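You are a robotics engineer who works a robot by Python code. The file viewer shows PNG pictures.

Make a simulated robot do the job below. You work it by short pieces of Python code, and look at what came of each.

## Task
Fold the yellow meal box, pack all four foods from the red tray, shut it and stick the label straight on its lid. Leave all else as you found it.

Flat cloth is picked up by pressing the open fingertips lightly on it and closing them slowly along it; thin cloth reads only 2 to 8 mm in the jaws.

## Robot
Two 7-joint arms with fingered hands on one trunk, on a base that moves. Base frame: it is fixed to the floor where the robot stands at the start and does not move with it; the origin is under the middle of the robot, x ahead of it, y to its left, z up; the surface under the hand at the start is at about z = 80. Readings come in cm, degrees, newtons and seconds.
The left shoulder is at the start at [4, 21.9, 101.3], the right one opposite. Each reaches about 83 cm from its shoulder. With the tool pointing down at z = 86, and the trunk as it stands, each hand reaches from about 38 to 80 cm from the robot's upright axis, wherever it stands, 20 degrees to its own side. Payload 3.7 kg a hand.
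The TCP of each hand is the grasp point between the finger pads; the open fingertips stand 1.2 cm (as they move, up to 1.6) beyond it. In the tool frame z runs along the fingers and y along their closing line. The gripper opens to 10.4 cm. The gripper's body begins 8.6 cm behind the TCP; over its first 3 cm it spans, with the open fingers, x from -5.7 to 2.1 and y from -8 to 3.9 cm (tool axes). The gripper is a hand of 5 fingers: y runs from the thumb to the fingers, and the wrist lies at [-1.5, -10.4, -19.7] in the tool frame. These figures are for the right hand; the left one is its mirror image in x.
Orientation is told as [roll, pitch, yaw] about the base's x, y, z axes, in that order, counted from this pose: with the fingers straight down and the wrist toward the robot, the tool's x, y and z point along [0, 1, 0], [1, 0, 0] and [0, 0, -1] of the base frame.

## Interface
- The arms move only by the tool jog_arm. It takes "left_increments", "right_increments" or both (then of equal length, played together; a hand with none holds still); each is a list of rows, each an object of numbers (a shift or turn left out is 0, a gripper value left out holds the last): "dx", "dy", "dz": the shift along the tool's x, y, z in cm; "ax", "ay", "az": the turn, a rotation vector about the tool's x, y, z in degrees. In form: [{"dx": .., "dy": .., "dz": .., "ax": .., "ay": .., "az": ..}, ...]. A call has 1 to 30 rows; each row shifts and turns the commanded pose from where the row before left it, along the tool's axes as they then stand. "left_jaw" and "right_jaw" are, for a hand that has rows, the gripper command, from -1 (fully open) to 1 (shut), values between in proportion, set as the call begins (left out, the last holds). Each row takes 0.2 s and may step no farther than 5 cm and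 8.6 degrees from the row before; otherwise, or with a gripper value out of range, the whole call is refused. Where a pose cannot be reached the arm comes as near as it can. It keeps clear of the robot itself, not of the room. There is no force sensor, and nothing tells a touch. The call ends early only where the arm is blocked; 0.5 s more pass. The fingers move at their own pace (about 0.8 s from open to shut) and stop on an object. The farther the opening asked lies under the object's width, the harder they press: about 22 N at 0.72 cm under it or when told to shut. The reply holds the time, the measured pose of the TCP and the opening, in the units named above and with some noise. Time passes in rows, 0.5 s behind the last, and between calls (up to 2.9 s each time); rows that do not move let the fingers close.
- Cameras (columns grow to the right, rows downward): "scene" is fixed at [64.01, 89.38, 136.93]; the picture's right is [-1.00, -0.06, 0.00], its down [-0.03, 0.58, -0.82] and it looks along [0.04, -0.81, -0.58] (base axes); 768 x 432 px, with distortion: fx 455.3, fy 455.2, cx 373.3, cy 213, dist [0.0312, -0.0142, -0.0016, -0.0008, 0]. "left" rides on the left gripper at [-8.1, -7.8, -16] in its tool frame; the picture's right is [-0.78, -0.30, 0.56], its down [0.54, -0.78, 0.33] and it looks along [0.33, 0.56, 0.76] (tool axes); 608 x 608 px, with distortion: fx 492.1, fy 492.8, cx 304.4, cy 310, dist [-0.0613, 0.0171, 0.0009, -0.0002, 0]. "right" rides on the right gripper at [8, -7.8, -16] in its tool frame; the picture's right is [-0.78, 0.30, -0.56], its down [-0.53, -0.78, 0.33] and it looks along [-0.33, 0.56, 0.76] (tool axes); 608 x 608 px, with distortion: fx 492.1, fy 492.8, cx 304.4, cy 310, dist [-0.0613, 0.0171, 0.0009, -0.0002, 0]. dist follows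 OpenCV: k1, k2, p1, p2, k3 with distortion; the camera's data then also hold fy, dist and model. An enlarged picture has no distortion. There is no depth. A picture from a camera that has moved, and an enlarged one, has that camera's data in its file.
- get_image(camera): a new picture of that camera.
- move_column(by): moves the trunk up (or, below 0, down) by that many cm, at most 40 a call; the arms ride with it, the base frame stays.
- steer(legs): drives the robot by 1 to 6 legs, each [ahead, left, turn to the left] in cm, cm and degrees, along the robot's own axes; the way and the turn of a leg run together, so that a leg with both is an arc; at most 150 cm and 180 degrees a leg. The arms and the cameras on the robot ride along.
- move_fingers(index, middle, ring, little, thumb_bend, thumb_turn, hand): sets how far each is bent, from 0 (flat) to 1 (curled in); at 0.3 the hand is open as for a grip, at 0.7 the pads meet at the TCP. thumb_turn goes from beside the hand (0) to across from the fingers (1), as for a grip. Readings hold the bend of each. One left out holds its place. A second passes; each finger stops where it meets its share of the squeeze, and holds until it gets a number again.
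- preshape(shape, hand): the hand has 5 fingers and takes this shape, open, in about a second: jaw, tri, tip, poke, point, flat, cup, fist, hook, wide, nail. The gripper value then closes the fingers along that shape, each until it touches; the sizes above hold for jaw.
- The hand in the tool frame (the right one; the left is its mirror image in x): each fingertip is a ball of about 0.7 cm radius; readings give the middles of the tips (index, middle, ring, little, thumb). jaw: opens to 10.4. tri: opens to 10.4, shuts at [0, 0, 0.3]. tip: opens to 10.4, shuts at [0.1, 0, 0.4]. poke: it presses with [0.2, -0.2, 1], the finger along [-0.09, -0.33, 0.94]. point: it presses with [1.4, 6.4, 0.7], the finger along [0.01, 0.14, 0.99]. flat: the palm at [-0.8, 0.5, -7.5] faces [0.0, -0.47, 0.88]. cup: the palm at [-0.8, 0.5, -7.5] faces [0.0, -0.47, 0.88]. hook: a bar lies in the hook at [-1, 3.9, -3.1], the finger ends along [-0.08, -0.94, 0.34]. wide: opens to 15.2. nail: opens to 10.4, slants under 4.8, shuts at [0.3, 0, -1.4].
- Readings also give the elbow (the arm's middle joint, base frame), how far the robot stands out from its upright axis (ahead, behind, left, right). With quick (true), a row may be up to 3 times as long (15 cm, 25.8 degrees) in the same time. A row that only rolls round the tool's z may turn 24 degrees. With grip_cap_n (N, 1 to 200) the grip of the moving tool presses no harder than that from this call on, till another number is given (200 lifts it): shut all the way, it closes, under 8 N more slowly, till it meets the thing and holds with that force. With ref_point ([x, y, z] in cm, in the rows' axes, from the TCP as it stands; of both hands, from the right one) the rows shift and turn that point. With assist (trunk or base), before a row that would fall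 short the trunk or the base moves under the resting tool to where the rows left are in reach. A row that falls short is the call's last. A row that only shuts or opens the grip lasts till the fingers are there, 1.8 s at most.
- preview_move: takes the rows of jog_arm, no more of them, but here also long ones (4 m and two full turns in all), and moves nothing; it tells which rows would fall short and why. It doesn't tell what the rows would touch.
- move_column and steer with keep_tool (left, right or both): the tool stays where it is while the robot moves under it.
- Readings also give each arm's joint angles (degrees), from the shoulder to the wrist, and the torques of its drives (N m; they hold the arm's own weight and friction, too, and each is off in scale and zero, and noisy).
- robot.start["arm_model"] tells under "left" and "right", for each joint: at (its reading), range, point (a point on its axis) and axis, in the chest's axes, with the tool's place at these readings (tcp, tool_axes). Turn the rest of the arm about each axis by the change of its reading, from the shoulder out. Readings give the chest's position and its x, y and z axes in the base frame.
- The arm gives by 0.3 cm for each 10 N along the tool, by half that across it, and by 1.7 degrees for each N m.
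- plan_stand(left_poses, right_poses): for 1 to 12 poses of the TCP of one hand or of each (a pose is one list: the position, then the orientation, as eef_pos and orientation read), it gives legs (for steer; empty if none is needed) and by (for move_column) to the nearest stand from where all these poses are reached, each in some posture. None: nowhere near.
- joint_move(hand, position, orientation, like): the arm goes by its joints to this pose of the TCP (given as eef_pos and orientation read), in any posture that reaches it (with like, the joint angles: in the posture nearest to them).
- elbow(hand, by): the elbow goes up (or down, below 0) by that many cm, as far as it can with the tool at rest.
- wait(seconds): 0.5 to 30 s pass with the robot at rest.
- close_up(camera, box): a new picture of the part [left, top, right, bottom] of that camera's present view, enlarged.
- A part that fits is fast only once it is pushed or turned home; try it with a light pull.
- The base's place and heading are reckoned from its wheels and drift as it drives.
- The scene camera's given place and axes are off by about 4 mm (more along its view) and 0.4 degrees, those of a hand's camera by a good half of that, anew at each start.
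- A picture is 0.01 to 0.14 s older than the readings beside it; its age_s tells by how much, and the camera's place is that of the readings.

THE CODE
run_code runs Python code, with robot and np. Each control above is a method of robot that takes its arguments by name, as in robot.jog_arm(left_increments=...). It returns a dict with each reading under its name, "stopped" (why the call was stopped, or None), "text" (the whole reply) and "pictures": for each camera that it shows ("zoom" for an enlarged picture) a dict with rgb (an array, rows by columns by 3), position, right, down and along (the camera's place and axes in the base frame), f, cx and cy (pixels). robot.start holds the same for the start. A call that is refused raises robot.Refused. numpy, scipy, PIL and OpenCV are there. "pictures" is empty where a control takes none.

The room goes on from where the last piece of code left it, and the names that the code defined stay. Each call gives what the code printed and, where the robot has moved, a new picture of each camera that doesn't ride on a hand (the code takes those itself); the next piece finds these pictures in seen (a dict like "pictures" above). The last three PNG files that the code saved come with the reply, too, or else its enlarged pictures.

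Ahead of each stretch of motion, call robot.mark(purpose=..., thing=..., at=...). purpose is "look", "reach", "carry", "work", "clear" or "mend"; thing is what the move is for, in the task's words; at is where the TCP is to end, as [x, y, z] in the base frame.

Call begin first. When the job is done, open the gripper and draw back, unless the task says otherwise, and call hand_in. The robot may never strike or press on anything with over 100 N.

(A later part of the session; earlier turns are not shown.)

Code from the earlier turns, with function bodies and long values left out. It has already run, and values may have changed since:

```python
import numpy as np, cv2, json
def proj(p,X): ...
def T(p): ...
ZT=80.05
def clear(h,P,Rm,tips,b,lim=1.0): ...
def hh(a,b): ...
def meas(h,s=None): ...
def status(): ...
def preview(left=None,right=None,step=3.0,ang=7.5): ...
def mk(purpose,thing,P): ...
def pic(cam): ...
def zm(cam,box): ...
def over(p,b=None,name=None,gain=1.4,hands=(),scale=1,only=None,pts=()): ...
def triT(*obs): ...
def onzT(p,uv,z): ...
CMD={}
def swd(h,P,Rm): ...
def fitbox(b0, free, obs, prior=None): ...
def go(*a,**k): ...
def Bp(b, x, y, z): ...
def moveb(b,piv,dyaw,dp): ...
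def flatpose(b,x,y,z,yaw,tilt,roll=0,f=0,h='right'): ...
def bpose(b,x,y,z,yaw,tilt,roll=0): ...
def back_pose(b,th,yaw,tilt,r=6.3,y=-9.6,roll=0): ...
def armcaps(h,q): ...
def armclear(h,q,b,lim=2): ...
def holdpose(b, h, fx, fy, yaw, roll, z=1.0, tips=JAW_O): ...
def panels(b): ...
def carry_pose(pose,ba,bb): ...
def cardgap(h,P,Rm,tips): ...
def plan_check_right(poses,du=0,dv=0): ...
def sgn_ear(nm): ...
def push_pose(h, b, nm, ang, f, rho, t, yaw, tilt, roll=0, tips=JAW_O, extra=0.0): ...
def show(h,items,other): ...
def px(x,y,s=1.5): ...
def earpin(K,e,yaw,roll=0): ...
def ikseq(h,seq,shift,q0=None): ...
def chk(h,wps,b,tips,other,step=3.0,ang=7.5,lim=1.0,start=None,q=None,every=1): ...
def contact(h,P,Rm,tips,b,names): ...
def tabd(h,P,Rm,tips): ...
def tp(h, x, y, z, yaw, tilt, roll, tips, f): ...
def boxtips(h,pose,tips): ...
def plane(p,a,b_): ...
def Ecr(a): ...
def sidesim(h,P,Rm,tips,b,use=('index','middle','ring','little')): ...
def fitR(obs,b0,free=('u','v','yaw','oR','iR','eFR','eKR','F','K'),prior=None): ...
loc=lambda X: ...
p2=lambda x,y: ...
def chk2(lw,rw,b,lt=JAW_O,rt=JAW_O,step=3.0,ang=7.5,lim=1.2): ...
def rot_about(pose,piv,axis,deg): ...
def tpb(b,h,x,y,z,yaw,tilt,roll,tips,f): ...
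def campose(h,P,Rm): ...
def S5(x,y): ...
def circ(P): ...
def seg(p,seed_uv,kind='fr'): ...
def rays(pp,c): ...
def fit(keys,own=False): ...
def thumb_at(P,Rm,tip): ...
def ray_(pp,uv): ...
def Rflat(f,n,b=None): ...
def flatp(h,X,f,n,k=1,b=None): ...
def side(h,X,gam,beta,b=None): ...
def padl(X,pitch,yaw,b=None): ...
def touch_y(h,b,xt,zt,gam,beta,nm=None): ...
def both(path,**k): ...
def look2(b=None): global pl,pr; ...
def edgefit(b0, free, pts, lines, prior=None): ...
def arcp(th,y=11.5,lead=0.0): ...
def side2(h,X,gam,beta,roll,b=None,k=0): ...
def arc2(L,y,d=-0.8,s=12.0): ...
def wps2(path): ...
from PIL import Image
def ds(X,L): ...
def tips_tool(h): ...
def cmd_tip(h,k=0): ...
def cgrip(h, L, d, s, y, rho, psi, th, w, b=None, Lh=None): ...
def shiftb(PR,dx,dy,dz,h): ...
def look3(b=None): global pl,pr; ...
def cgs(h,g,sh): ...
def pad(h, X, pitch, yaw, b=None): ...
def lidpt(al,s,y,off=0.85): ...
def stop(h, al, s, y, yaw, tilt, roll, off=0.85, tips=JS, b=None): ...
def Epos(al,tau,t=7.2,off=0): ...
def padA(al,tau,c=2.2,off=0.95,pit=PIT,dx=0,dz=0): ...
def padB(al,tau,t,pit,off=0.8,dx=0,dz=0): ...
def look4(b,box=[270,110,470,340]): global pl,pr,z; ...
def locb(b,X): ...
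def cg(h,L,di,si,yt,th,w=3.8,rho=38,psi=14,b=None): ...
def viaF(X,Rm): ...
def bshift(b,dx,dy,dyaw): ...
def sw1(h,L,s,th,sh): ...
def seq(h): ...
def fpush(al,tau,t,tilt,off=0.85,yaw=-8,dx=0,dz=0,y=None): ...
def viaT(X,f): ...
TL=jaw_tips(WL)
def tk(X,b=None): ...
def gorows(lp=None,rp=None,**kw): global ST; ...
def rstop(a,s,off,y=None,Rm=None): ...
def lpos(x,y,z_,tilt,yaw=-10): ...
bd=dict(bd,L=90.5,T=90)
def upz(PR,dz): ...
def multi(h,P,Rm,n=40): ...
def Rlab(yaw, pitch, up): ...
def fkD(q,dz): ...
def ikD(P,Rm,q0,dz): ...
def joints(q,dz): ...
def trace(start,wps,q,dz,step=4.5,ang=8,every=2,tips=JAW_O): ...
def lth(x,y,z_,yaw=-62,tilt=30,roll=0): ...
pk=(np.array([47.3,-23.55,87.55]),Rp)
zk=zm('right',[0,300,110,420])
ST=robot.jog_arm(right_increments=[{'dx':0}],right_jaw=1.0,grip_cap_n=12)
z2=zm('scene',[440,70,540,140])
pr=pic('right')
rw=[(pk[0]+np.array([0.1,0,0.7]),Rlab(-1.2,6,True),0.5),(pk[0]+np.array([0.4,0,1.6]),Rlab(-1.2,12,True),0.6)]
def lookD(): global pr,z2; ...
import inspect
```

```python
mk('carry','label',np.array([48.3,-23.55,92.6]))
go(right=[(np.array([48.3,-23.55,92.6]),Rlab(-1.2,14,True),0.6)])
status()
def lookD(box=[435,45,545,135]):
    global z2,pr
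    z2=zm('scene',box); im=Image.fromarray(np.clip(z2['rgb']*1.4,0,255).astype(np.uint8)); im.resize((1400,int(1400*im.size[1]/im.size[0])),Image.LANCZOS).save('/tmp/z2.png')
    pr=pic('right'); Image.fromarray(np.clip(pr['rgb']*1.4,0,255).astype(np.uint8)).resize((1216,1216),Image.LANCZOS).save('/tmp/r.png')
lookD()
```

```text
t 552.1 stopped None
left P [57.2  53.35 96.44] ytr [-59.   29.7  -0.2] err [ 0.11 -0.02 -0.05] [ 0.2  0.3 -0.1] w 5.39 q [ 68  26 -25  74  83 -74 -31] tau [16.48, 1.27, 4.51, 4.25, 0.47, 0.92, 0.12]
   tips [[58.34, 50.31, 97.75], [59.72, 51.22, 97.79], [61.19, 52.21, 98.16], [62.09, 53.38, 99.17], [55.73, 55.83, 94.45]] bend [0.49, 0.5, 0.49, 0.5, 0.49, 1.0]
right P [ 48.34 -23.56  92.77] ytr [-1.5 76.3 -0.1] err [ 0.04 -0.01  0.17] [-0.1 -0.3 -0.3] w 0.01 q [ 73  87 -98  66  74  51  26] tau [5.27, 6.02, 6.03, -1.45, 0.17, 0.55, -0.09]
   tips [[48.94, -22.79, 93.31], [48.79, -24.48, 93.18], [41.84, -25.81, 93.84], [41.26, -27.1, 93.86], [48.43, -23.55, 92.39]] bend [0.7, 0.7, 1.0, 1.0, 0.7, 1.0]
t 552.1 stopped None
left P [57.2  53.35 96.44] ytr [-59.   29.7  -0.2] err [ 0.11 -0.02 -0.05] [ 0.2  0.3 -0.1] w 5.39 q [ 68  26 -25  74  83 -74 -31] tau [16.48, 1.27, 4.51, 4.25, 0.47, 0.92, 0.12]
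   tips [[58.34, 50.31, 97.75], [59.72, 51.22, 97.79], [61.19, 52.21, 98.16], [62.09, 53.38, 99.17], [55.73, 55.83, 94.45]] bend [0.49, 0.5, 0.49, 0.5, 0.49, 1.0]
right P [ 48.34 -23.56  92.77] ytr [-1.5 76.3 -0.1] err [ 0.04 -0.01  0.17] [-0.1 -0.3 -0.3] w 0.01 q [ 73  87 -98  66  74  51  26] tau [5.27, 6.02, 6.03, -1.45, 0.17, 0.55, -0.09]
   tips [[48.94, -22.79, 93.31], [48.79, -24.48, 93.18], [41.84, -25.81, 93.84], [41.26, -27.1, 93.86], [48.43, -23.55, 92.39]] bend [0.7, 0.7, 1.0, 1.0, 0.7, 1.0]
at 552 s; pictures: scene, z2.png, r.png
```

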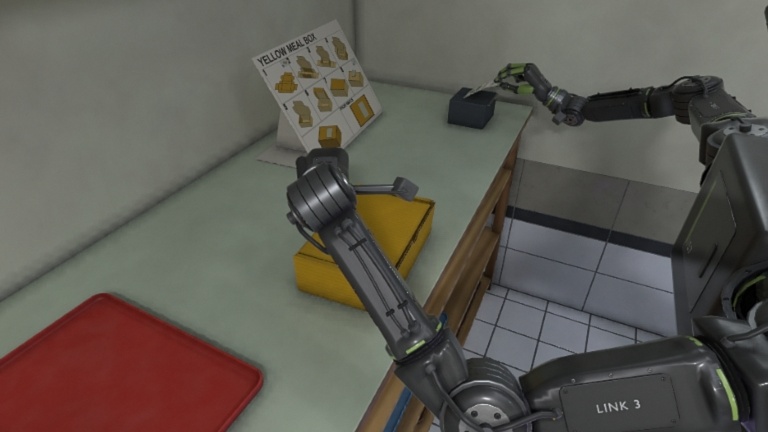

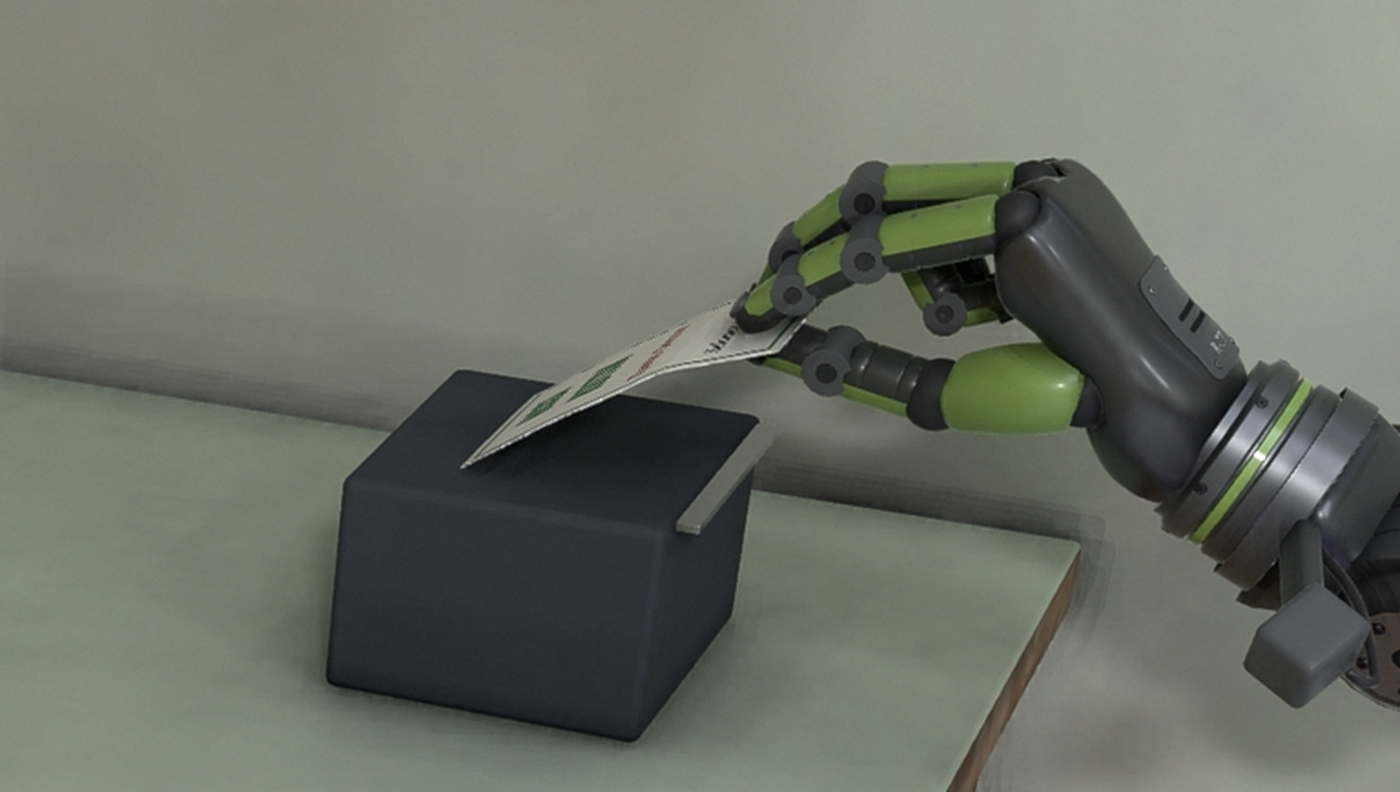

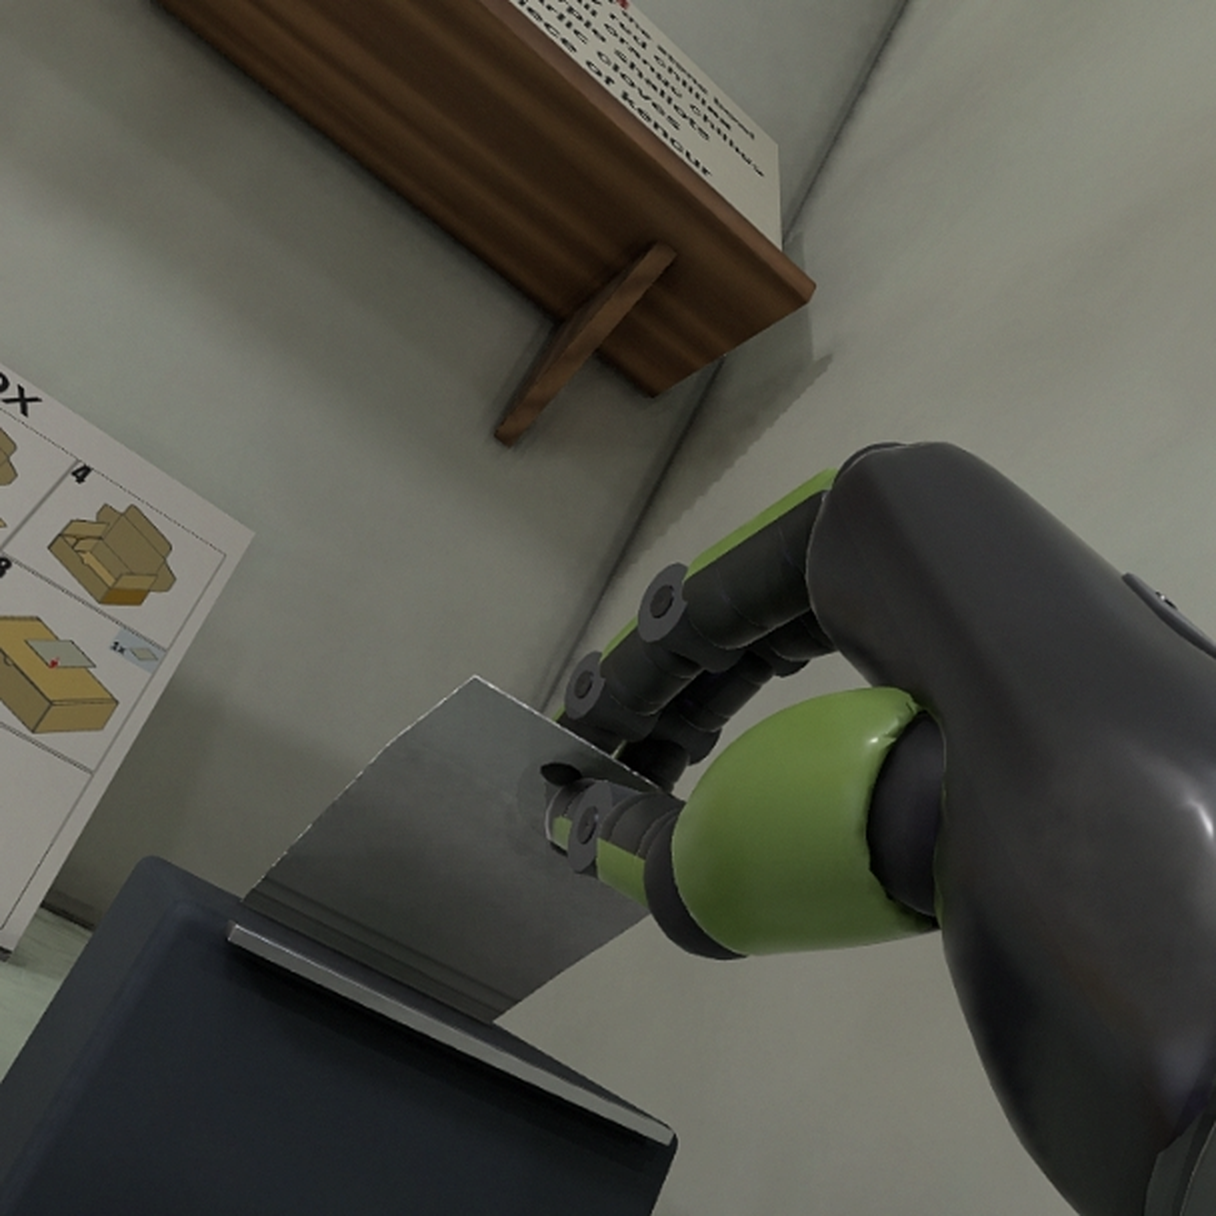

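```python
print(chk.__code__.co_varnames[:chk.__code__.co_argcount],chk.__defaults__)
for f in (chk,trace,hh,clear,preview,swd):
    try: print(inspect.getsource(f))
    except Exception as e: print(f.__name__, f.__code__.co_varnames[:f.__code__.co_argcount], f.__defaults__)
wp=[(np.array([48.1,-23,95.3]),Rlab(-1.2,13,True),1.2),(np.array([47.8,-18,97]),Rlab(-1,12,True),2),(np.array([47.8,-8,97.5]),Rlab(0,12,True),2.5),(np.array([49,25,97.5]),Rlab(2,12,True),3),(Bp(bd,-4.8,-7,17),Rlab(3.08,12,True),2.5),(Bp(bd,-4.8,-2.06,16),Rlab(3.08,12,True),1.2)]
print(preview(right=wp))
```

```text
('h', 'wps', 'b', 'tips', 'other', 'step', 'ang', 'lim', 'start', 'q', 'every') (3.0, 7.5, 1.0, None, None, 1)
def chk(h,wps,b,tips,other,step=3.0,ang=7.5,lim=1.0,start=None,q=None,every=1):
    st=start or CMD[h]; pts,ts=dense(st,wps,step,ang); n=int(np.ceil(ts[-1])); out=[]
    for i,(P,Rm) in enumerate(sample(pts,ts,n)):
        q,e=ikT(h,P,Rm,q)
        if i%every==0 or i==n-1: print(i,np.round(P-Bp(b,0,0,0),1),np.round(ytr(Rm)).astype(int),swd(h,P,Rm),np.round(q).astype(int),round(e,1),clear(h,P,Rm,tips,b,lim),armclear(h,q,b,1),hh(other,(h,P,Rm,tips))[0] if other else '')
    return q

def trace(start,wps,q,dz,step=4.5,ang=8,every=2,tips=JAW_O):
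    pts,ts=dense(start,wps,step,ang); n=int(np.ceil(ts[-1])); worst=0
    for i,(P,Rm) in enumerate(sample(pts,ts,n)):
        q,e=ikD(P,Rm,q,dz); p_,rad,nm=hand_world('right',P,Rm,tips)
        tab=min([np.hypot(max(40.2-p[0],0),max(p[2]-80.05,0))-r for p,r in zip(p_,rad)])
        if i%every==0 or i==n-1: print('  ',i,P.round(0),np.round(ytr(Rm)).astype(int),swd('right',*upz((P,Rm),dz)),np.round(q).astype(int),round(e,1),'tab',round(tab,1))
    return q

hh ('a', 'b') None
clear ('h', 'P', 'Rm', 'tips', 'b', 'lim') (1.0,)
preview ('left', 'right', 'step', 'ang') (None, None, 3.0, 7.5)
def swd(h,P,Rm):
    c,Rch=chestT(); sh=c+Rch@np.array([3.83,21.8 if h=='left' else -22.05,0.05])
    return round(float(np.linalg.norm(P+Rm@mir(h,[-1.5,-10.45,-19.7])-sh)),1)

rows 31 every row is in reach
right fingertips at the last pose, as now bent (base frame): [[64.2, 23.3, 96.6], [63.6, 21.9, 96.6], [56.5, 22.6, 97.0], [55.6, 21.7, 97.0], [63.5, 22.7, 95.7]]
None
at 552 s; pictures: scene
```

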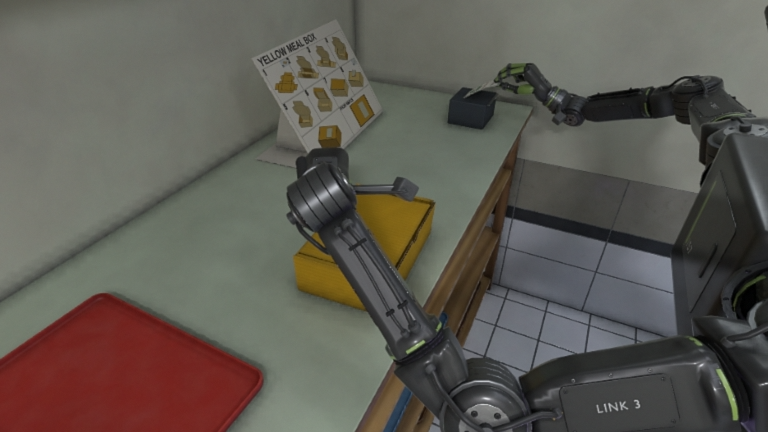

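```python
TR=np.array(tips_tool('right')); print(TR.round(2))
pl=pic('left'); print('left cam', loc(T(pl['position'])).round(1))
wp=[(np.array([48.1,-23,95.3]),Rlab(-1.2,13,True),1.3),(np.array([47.8,-18,97]),Rlab(-1,12,True),2.2),(np.array([47.8,-8,97.5]),Rlab(0,12,True),2.8),(np.array([49,25,97.5]),Rlab(2,12,True),3.2),(Bp(bd,-4.8,-7,16.8),Rlab(3.08,12,True),2.8),(Bp(bd,-4.8,-2.06,15.8),Rlab(3.08,12,True),1.4)]
q=chk('right',wp,bd,TR,('left',*CMD['left'][:2],TL),step=3.2,every=3)
print(preview(right=wp,step=3.2))
over(pl,bd,'/tmp/l.png',scale=1.5)
```

```text
[[ 0.79  0.66  0.43]
 [-0.91  0.51  0.36]
 [-2.42 -0.49 -6.51]
 [-3.72 -0.6  -7.04]
 [ 0.01 -0.35  0.18]]
left cam [-10.4  14.   26.4]
0 [ -5.8 -71.5  13.8] [-1 76  0] 52.8 [ 72  88 -94  68  73  48  26] 0.0 {} {} 67.8
3 [ -6.1 -67.4  16.5] [-1 78  0] 48.9 [ 68  93 -87  81  80  44  15] 0.0 {} {} 64.0
6 [ -6.2 -59.5  17.3] [ 0 78  0] 42.9 [ 65  95 -83  99  95  43  -6] 0.0 {} {} 57.2
9 [ -6.  -50.5  17.5] [ 0 78  0] 37.0 [ 63  92 -80 113 112  46 -30] 0.0 {} {} 49.5
12 [ -5.7 -41.   17.5] [ 1 78  0] 32.3 [ 61  83 -76 124 126  53 -53] 0.0 {} {} 41.8
15 [ -5.3 -31.5  17.5] [ 2 78  0] 30.0 [ 59  68 -74 129 134  63 -73] 0.0 {} {} 32.6
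18 [ -5.  -22.1  17.4] [ 2 78  0] 30.4 [ 58  50 -71 128 136  71 -89] 0.0 {} {} 23.6
21 [ -4.7 -13.8  17.1] [ 3 78  0] 33.0 [  54   32  -68  122  132   73 -100] 0.0 {} {} 15.9
24 [-4.5 -6.4 16.6] [ 3 78  0] 36.7 [  50   16  -66  114  126   72 -107] 0.0 {} {} 9.8
27 [-4.7 -2.3 15.8] [ 3 78  0] 39.1 [  46    8  -64  108  121   69 -110] 0.0 {} {} 7.8
rows 28 every row is in reach
right fingertips at the last pose, as now bent (base frame): [[64.2, 23.4, 96.4], [63.6, 21.9, 96.4], [56.5, 22.7, 96.7], [55.6, 21.7, 96.8], [63.6, 22.7, 95.5]]
None
at 552 s; pictures: scene, l.png
```

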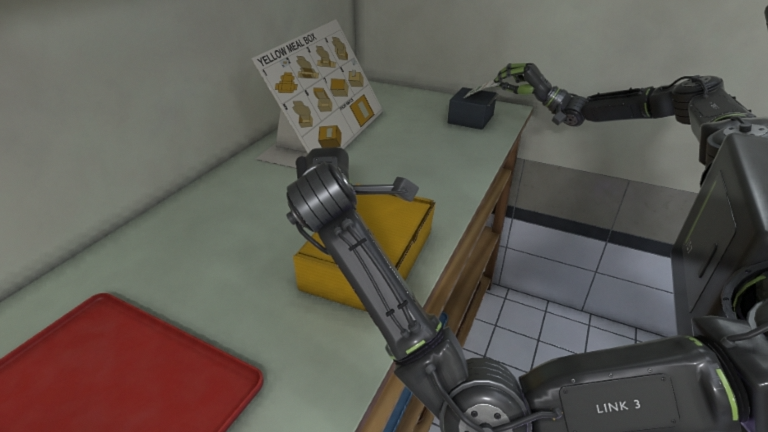

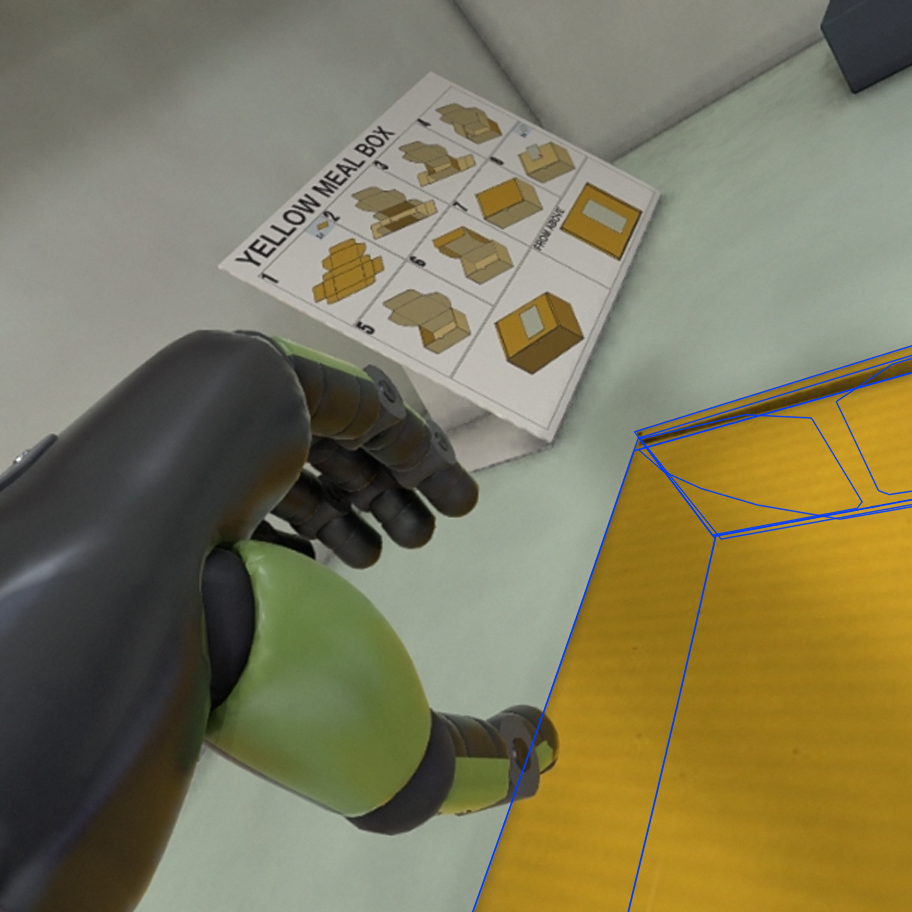

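```python
mk('carry','label',Bp(bd,-4.8,-2.06,15.8))
go(right=wp,step=3.2)
look4(bd,[280,130,500,320])
```

```text
t 558.7 stopped None
left P [57.19 53.55 96.37] ytr [-59.   29.9  -0.4] err [ 0.1   0.18 -0.12] [-0.1  0.4 -0.1] w 5.39 q [ 68  26 -25  74  84 -74 -31] tau [16.6, 1.26, 4.08, 4.31, 0.45, 0.93, 0.09]
   tips [[58.33, 50.52, 97.7], [59.71, 51.43, 97.73], [61.18, 52.42, 98.09], [62.08, 53.59, 99.09], [55.71, 56.02, 94.37]] bend [0.49, 0.5, 0.49, 0.5, 0.49, 1.0]
right P [49.28 45.93 95.95] ytr [ 3.4 78.1 -0. ] err [-0.05  0.02  0.1 ] [-0.  -0.1  0.3] w 0.01 q [ 76  14 -94 109 139  94 -89] tau [10.35, -0.37, 6.13, 1.28, -0.87, -0.45, -0.06]
   tips [[49.63, 46.83, 96.54], [49.75, 45.01, 96.48], [43.07, 43.09, 96.86], [42.5, 41.8, 96.82], [49.39, 45.94, 95.57]] bend [0.7, 0.7, 1.0, 1.0, 0.7, 1.0]
left [[4.4, 2.1, 17.6], [5.9, 2.9, 17.7], [7.4, 3.8, 18.0], [8.3, 4.9, 19.0], [2.1, 7.7, 14.3]]
right [[-4.5, -1.2, 16.5], [-4.4, -3.0, 16.4], [-11.2, -4.5, 16.8], [-11.8, -5.8, 16.8], [-4.8, -2.0, 15.5]]
at 559 s; pictures: scene, l.png, r.png, z.png
```

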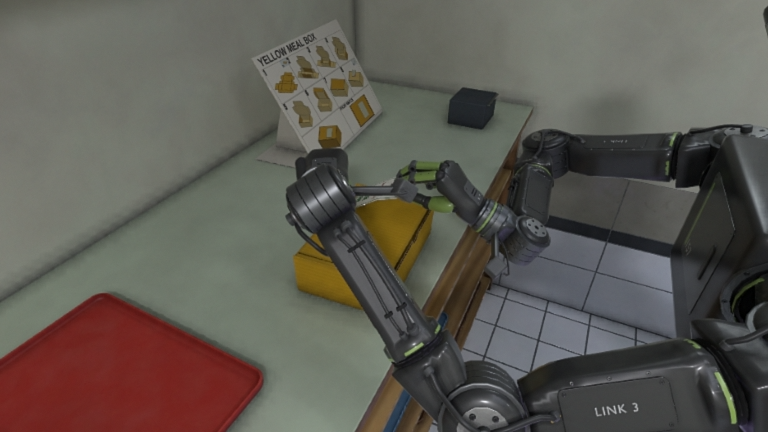

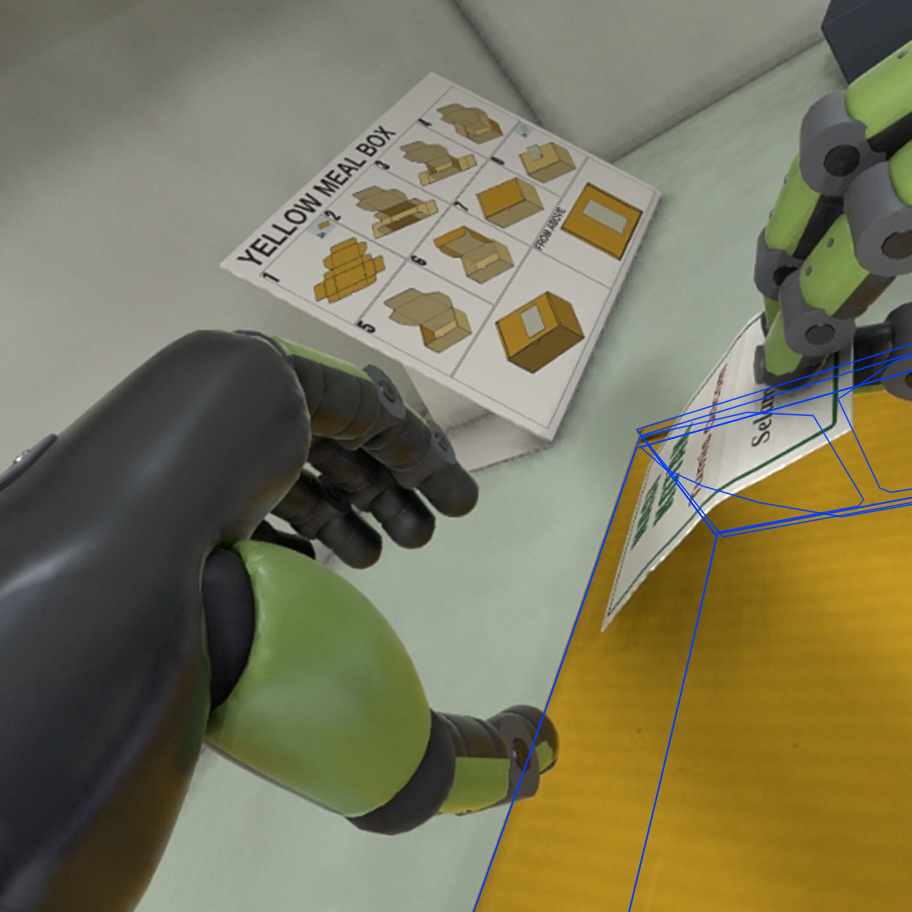

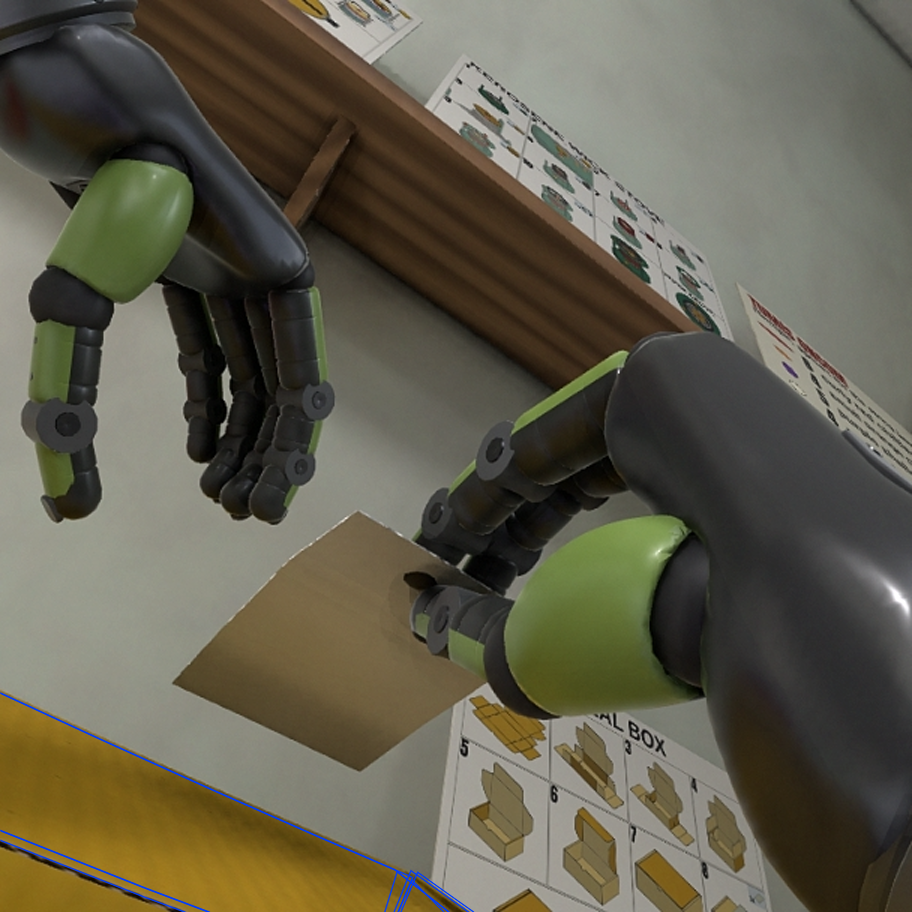

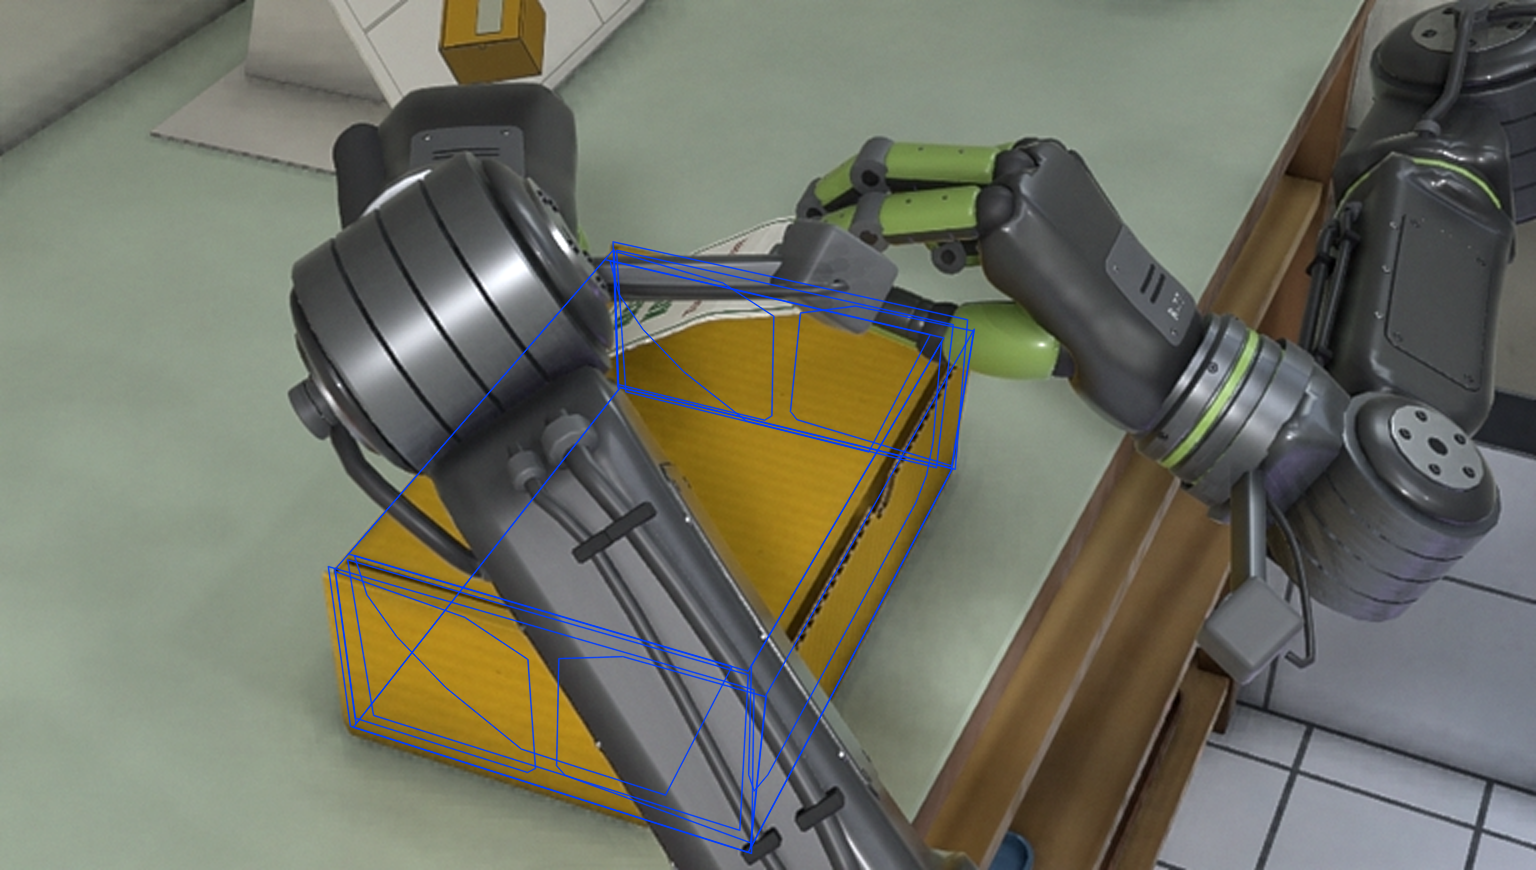

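```python
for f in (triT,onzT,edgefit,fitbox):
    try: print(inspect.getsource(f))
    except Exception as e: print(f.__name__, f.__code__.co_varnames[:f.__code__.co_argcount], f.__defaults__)
zl=zm('left',[380,190,608,440]); zr=zm('right',[100,320,340,530])
Image.fromarray(np.clip(zl['rgb']*1.4,0,255).astype(np.uint8)).resize((zl['rgb'].shape[1]*2,zl['rgb'].shape[0]*2),Image.LANCZOS).save('/tmp/l.png')
Image.fromarray(np.clip(zr['rgb']*1.4,0,255).astype(np.uint8)).resize((zr['rgb'].shape[1]*2,zr['rgb'].shape[0]*2),Image.LANCZOS).save('/tmp/r.png')
print(zl['rgb'].shape,zr['rgb'].shape)
```

```text
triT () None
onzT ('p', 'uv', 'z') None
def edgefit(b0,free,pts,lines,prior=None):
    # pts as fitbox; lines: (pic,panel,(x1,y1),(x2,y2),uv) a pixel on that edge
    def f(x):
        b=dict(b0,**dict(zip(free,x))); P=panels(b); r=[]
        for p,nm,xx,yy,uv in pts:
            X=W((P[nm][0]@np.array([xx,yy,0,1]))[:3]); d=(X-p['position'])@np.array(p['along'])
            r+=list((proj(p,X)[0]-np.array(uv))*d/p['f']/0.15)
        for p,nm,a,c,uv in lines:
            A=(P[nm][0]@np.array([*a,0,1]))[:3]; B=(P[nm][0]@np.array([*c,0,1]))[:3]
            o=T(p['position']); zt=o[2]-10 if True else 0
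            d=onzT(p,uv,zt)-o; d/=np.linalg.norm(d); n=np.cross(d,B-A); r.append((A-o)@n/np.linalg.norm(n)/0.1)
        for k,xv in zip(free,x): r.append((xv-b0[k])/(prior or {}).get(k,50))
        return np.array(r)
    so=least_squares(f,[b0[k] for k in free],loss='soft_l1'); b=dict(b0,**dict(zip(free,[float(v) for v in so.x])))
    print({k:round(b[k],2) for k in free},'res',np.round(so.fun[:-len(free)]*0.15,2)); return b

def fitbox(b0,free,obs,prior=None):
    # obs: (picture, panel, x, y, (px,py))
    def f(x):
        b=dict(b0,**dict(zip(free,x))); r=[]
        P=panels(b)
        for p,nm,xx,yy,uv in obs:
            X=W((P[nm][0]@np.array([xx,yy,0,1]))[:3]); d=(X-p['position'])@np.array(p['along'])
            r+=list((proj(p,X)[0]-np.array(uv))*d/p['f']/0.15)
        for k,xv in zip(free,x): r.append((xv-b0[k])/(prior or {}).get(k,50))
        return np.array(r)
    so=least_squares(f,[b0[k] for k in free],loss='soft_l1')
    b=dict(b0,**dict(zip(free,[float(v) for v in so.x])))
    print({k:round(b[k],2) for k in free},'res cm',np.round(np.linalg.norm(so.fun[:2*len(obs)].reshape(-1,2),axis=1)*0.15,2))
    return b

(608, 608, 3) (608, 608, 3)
at 559 s; pictures: l.png, r.png
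```

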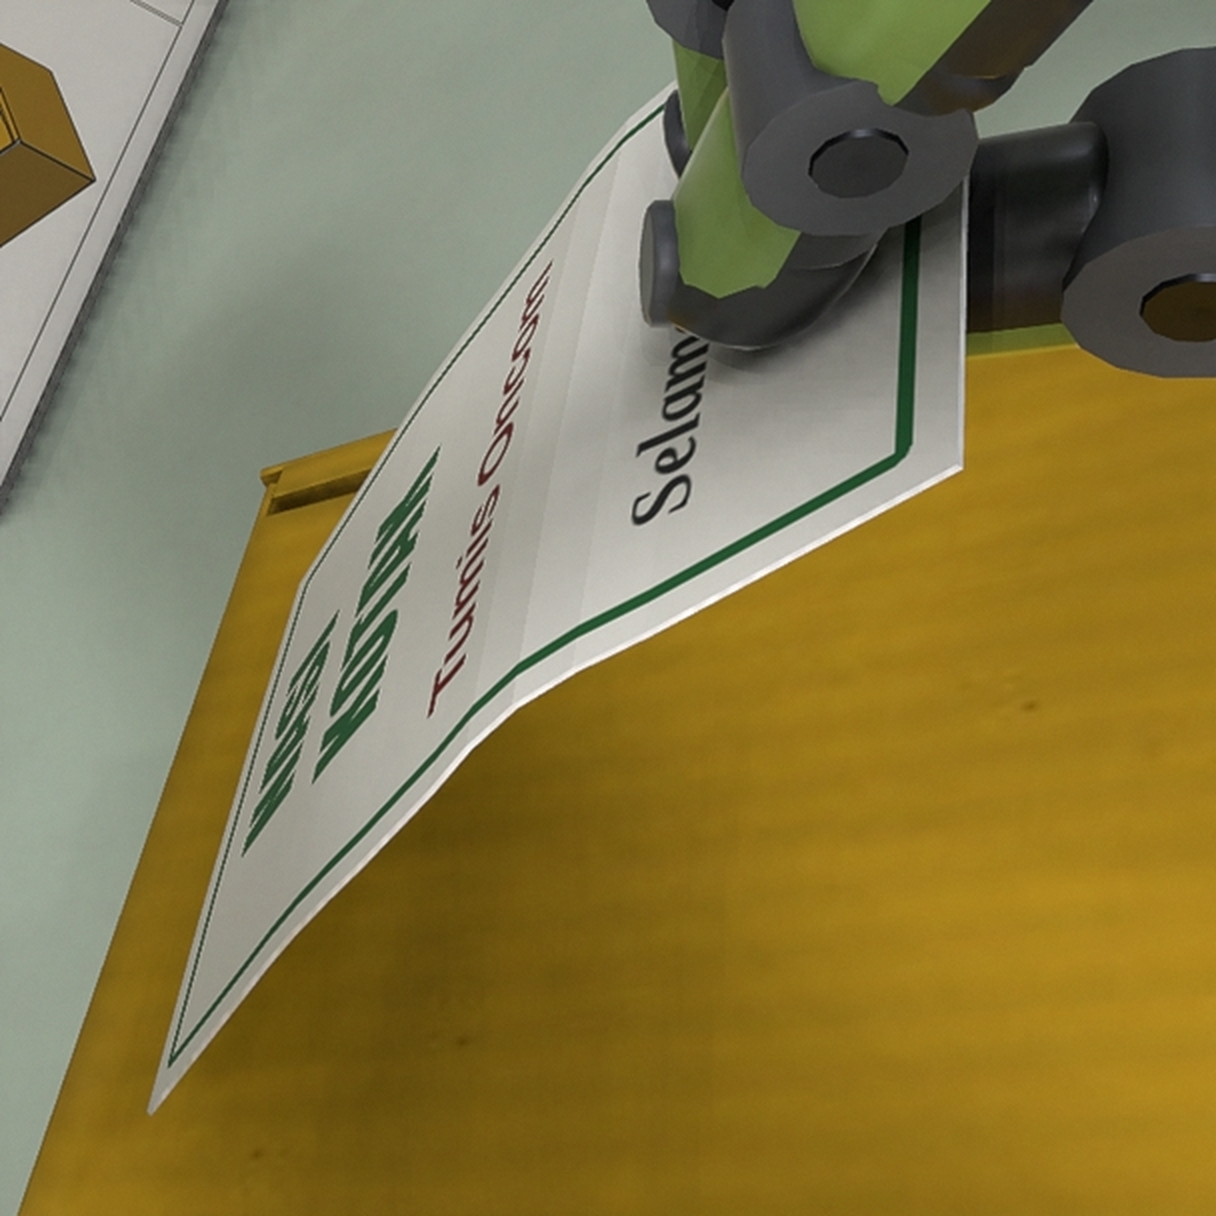

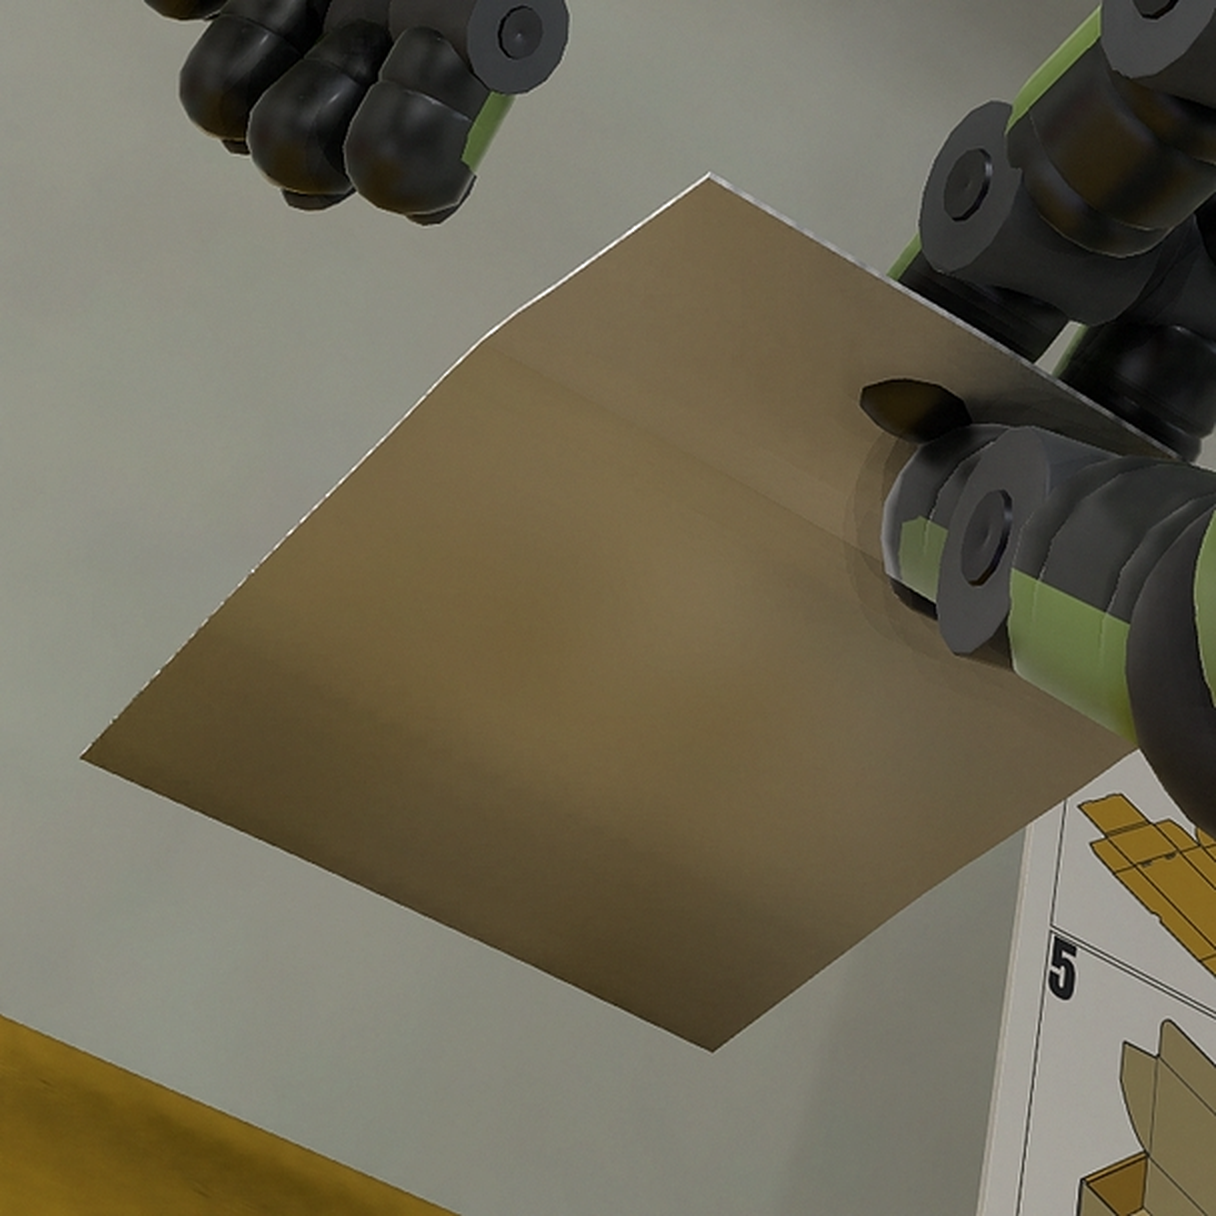

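```python
def ray(p,uv):
    o=T(p['position']); d=onzT(p,uv,o[2]-10)-o
    # make sure that it points forward
    a=T(np.array(p['position'])+np.array(p['along']))-o
    d/=np.linalg.norm(d)
    return o,(d if d@a>0 else -d)
def tri2(obs):
    A=np.zeros((3,3));b=np.zeros(3);L=[]
    for p,uv in obs:
        o,d=ray(p,uv); M=np.eye(3)-np.outer(d,d); A+=M;b+=M@o;L.append((M,o))
    X=np.linalg.solve(A,b); return X,[round(float(np.linalg.norm(M@(X-o))),2) for M,o in L]
C={}
for nm,a,b in (('far-left',(150,1113),(81,757)),('near-left',(962,467),(710,174)),('far-right',(301,581),(713,1051))):
    X,e=tri2([(zl,px(*a,2)),(zr,px(*b,2))]); C[nm]=loc(X); print(nm,loc(X).round(2),e)
d=C['far-left']-C['near-left']; print('side dir',np.degrees(np.arctan2(d[1],d[0])))
d=C['far-left']-C['far-right']; print('far edge',d.round(2),np.linalg.norm(d),np.degrees(np.arctan2(-d[0],d[1])))
# hinge line in left camera
for uv in ((262,472),(19,1213),(140,845)):
    print(loc(onzT(zl,px(*uv,2),ZT+8.0)).round(2))
```

```text
Traceback (most recent call last):
  File "code5", line 24, in onz
    v=ray(p,uv); o=np.array(p['position'],float)
  File "code325", line 2, in ray
    o=T(p['position']); d=onzT(p,uv,o[2]-10)-o
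                          ~~~~^^^^^^^^^^^^^^
  File "code5", line 24, in onz
    v=ray(p,uv); o=np.array(p['position'],float)
  File "code325", line 2, in ray
    o=T(p['position']); d=onzT(p,uv,o[2]-10)-o
RecursionError: maximum recursion depth exceeded
at 559 s; pictures: none, as the robot has not moved
```

```python
import cv2
print(zl.keys(), pl.keys())
def ray(p,uv):
    K=np.array([[p['f'],0,p['cx']],[0,p.get('fy',p['f']),p['cy']],[0,0,1]],float)
    dist=np.array(p['dist'],float) if p.get('dist') is not None else np.zeros(5)
    x,y=cv2.undistortPoints(np.array([[uv]],float),K,dist)[0,0]
    v=x*np.array(p['right'])+y*np.array(p['down'])+np.array(p['along']); return v/np.linalg.norm(v)
for p in (pl,zl):
    X=np.array(p['position'])+30*ray(p,(50,80)); print(proj(p,X)[0])
def rayT(p,uv):
    o=T(np.array(p['position'])); return o,T(np.array(p['position'])+ray(p,uv))-o
def tri2(obs):
    A=np.zeros((3,3));b=np.zeros(3);L=[]
    for p,uv in obs:
        o,d=rayT(p,uv); M=np.eye(3)-np.outer(d,d); A+=M;b+=M@o;L.append((M,o))
    X=np.linalg.solve(A,b); return X,[round(float(np.linalg.norm(M@(X-o))),2) for M,o in L]
C={}
for nm,a,b in (('far-left',(150,1113),(81,757)),('near-left',(962,467),(710,174)),('far-right',(301,581),(713,1051))):
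    X,e=tri2([(zl,px(*a,2)),(zr,px(*b,2))]); C[nm]=loc(X); print(nm,loc(X).round(2),e)
d=C['far-left']-C['near-left']; print('side dir',np.degrees(np.arctan2(d[1],d[0])))
d=C['far-left']-C['far-right']; print('far edge',d.round(2),np.linalg.norm(d),np.degrees(np.arctan2(-d[0],d[1])))
for uv in ((262,472),(19,1213),(140,845)):
    print(loc(onzT(zl,px(*uv,2),ZT+8.0)).round(2))
```

```text
dict_keys(['position', 'right', 'down', 'along', 'f', 'cx', 'cy', 'age_s', 'rgb']) dict_keys(['position', 'right', 'down', 'along', 'f', 'cx', 'cy', 'fy', 'dist', 'model', 'age_s', 'rgb'])
[50. 80.]
[50. 80.]
far-left [ 4.14  1.7  10.66] [0.1, 0.1]
near-left [-5.8   1.56 16.16] [0.09, 0.09]
far-right [ 4.27 -5.94 10.77] [0.06, 0.06]
side dir 0.8069294551023738
far edge [-0.13  7.64 -0.11] 7.6418976700816925 0.9748341100648518
Traceback (most recent call last):
  File "code326", line 23, in <module>
    print(loc(onzT(zl,px(*uv,2),ZT+8.0)).round(2))
              ~~~~^^^^^^^^^^^^^^^^^^^^^
  File "code5", line 25, in onz
    return np.squeeze(o+v*((z-o[2])/v[:,2])[:,None])
                                    ~^^^^^
IndexError: too many indices for array: array is 1-dimensional, but 2 were indexed
at 559 s; pictures: none, as the robot has not moved
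```

```python
def ray(p,uv):
    K=np.array([[p['f'],0,p['cx']],[0,p.get('fy',p['f']),p['cy']],[0,0,1]],float)
    dist=np.array(p['dist'],float) if p.get('dist') is not None else np.zeros(5)
    xy=cv2.undistortPoints(np.array(uv,float).reshape(-1,1,2),K,dist)[:,0]
    v=xy[:,:1]*np.array(p['right'])+xy[:,1:]*np.array(p['down'])+np.array(p['along']); return v/np.linalg.norm(v,axis=1)[:,None]
def rayT(p,uv):
    o=T(np.array(p['position'])); return o,T(np.array(p['position'])+ray(p,uv)[0])-o
H=[loc(onzT(zl,px(*uv,2),ZT+8.0)) for uv in ((262,472),(140,845),(19,1213))]
print(np.round(H,2)); d=H[2]-H[0]; print('hinge dir',np.degrees(np.arctan2(-d[0],d[1])))
# subpixel hinge edge in the whole left picture and side wall
rgb=pl['rgb'].astype(float); yel=(rgb[...,0]-rgb[...,2])/(rgb.sum(2)+1)
pts=[]
for y in list(range(300,460,10))+list(range(545,606,10)):
    row=yel[y]; xs=np.where(row>0.15)[0]; xs=xs[xs>300]
    x=xs[0]; x=x-1+(0.15-row[x-1])/(row[x]-row[x-1]); pts.append(loc(onzT(pl,(x,y),ZT+8.0)))
pts=np.array(pts); print(pts[:,:2].round(2).tolist()); k=np.polyfit(pts[:,1],pts[:,0],1); print('hinge',np.degrees(-k[0]),k[1])
print([loc(onzT(zl,px(*uv,2),ZT+8.0)).round(2) for uv in ((262,470),(390,431),(970,356),(1075,345))])
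```

```text
[[  8.32 -12.31   8.  ]
 [  8.16  -4.74   8.  ]
 [  8.05   1.03   8.  ]]
hinge dir 1.1595013916038466
[[8.16, -10.78], [8.14, -9.75], [8.14, -8.76], [8.13, -7.8], [19.88, -9.87], [8.12, -5.99], [8.12, -5.12], [8.11, -4.29], [8.11, -3.48], [8.1, -2.69], [8.11, -1.93], [8.1, -1.19], [8.11, -0.47], [8.11, 0.23], [8.1, 0.91], [8.11, 1.57], [8.1, 7.07], [8.08, 7.58], [8.08, 8.08], [8.09, 8.56], [8.08, 9.04], [8.09, 9.51], [8.08, 9.97]]
hinge 6.118089747623342 8.574995835814176
[array([  8.33, -12.36,   8.  ]), array([  6.1 , -12.35,   8.  ]), array([ -2.1 , -10.27,   8.  ]), array([-3.24, -9.94,  8.  ])]
at 559 s; pictures: none, as the robot has not moved
```

```python
for nm,a,b in (('h1',(575,669),(517,314)),('h2',(515,708),(478,343))):
    X,e=tri2([(zl,px(*a,2)),(zr,px(*b,2))]); print(nm,loc(X).round(2),e)
# left edge of the label on the plane y = const (through both cameras)
def ony(p,uv,y):
    o,d=rayT(p,uv); a=loc(o); b=loc(o+d)-a; return a+b*(y-a[1])/b[1]
E=[ony(zl,px(*uv,2),1.56+0.14*i/7) for i,uv in enumerate([(962,467),(770,568),(575,669),(515,708),(470,750),(420,812),(300,932),(150,1113)])]
E=np.array(E); print(E.round(2)); d=np.diff(E,axis=0); print(np.cumsum(np.linalg.norm(d,axis=1)).round(2), np.degrees(np.arctan2(-d[:,2],d[:,0])).round(0))
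print(loc(meas('right')[0]).round(2))
```

```text
h1 [-2.72  1.6  15.21] [0.08, 0.08]
h2 [-2.12  1.62 14.97] [0.08, 0.08]
[[-5.62  1.56 15.96]
 [-4.18  1.58 15.54]
 [-2.51  1.6  14.91]
 [-2.02  1.62 14.75]
 [-1.38  1.64 14.41]
 [-0.7   1.66 13.84]
 [ 1.23  1.68 12.76]
 [ 4.34  1.7  10.38]]
[ 1.5   3.29  3.8   4.53  5.41  7.63 11.54] [16. 21. 18. 28. 40. 29. 37.]
[-4.85 -2.04 15.9 ]
at 559 s; pictures: none, as the robot has not moved
```

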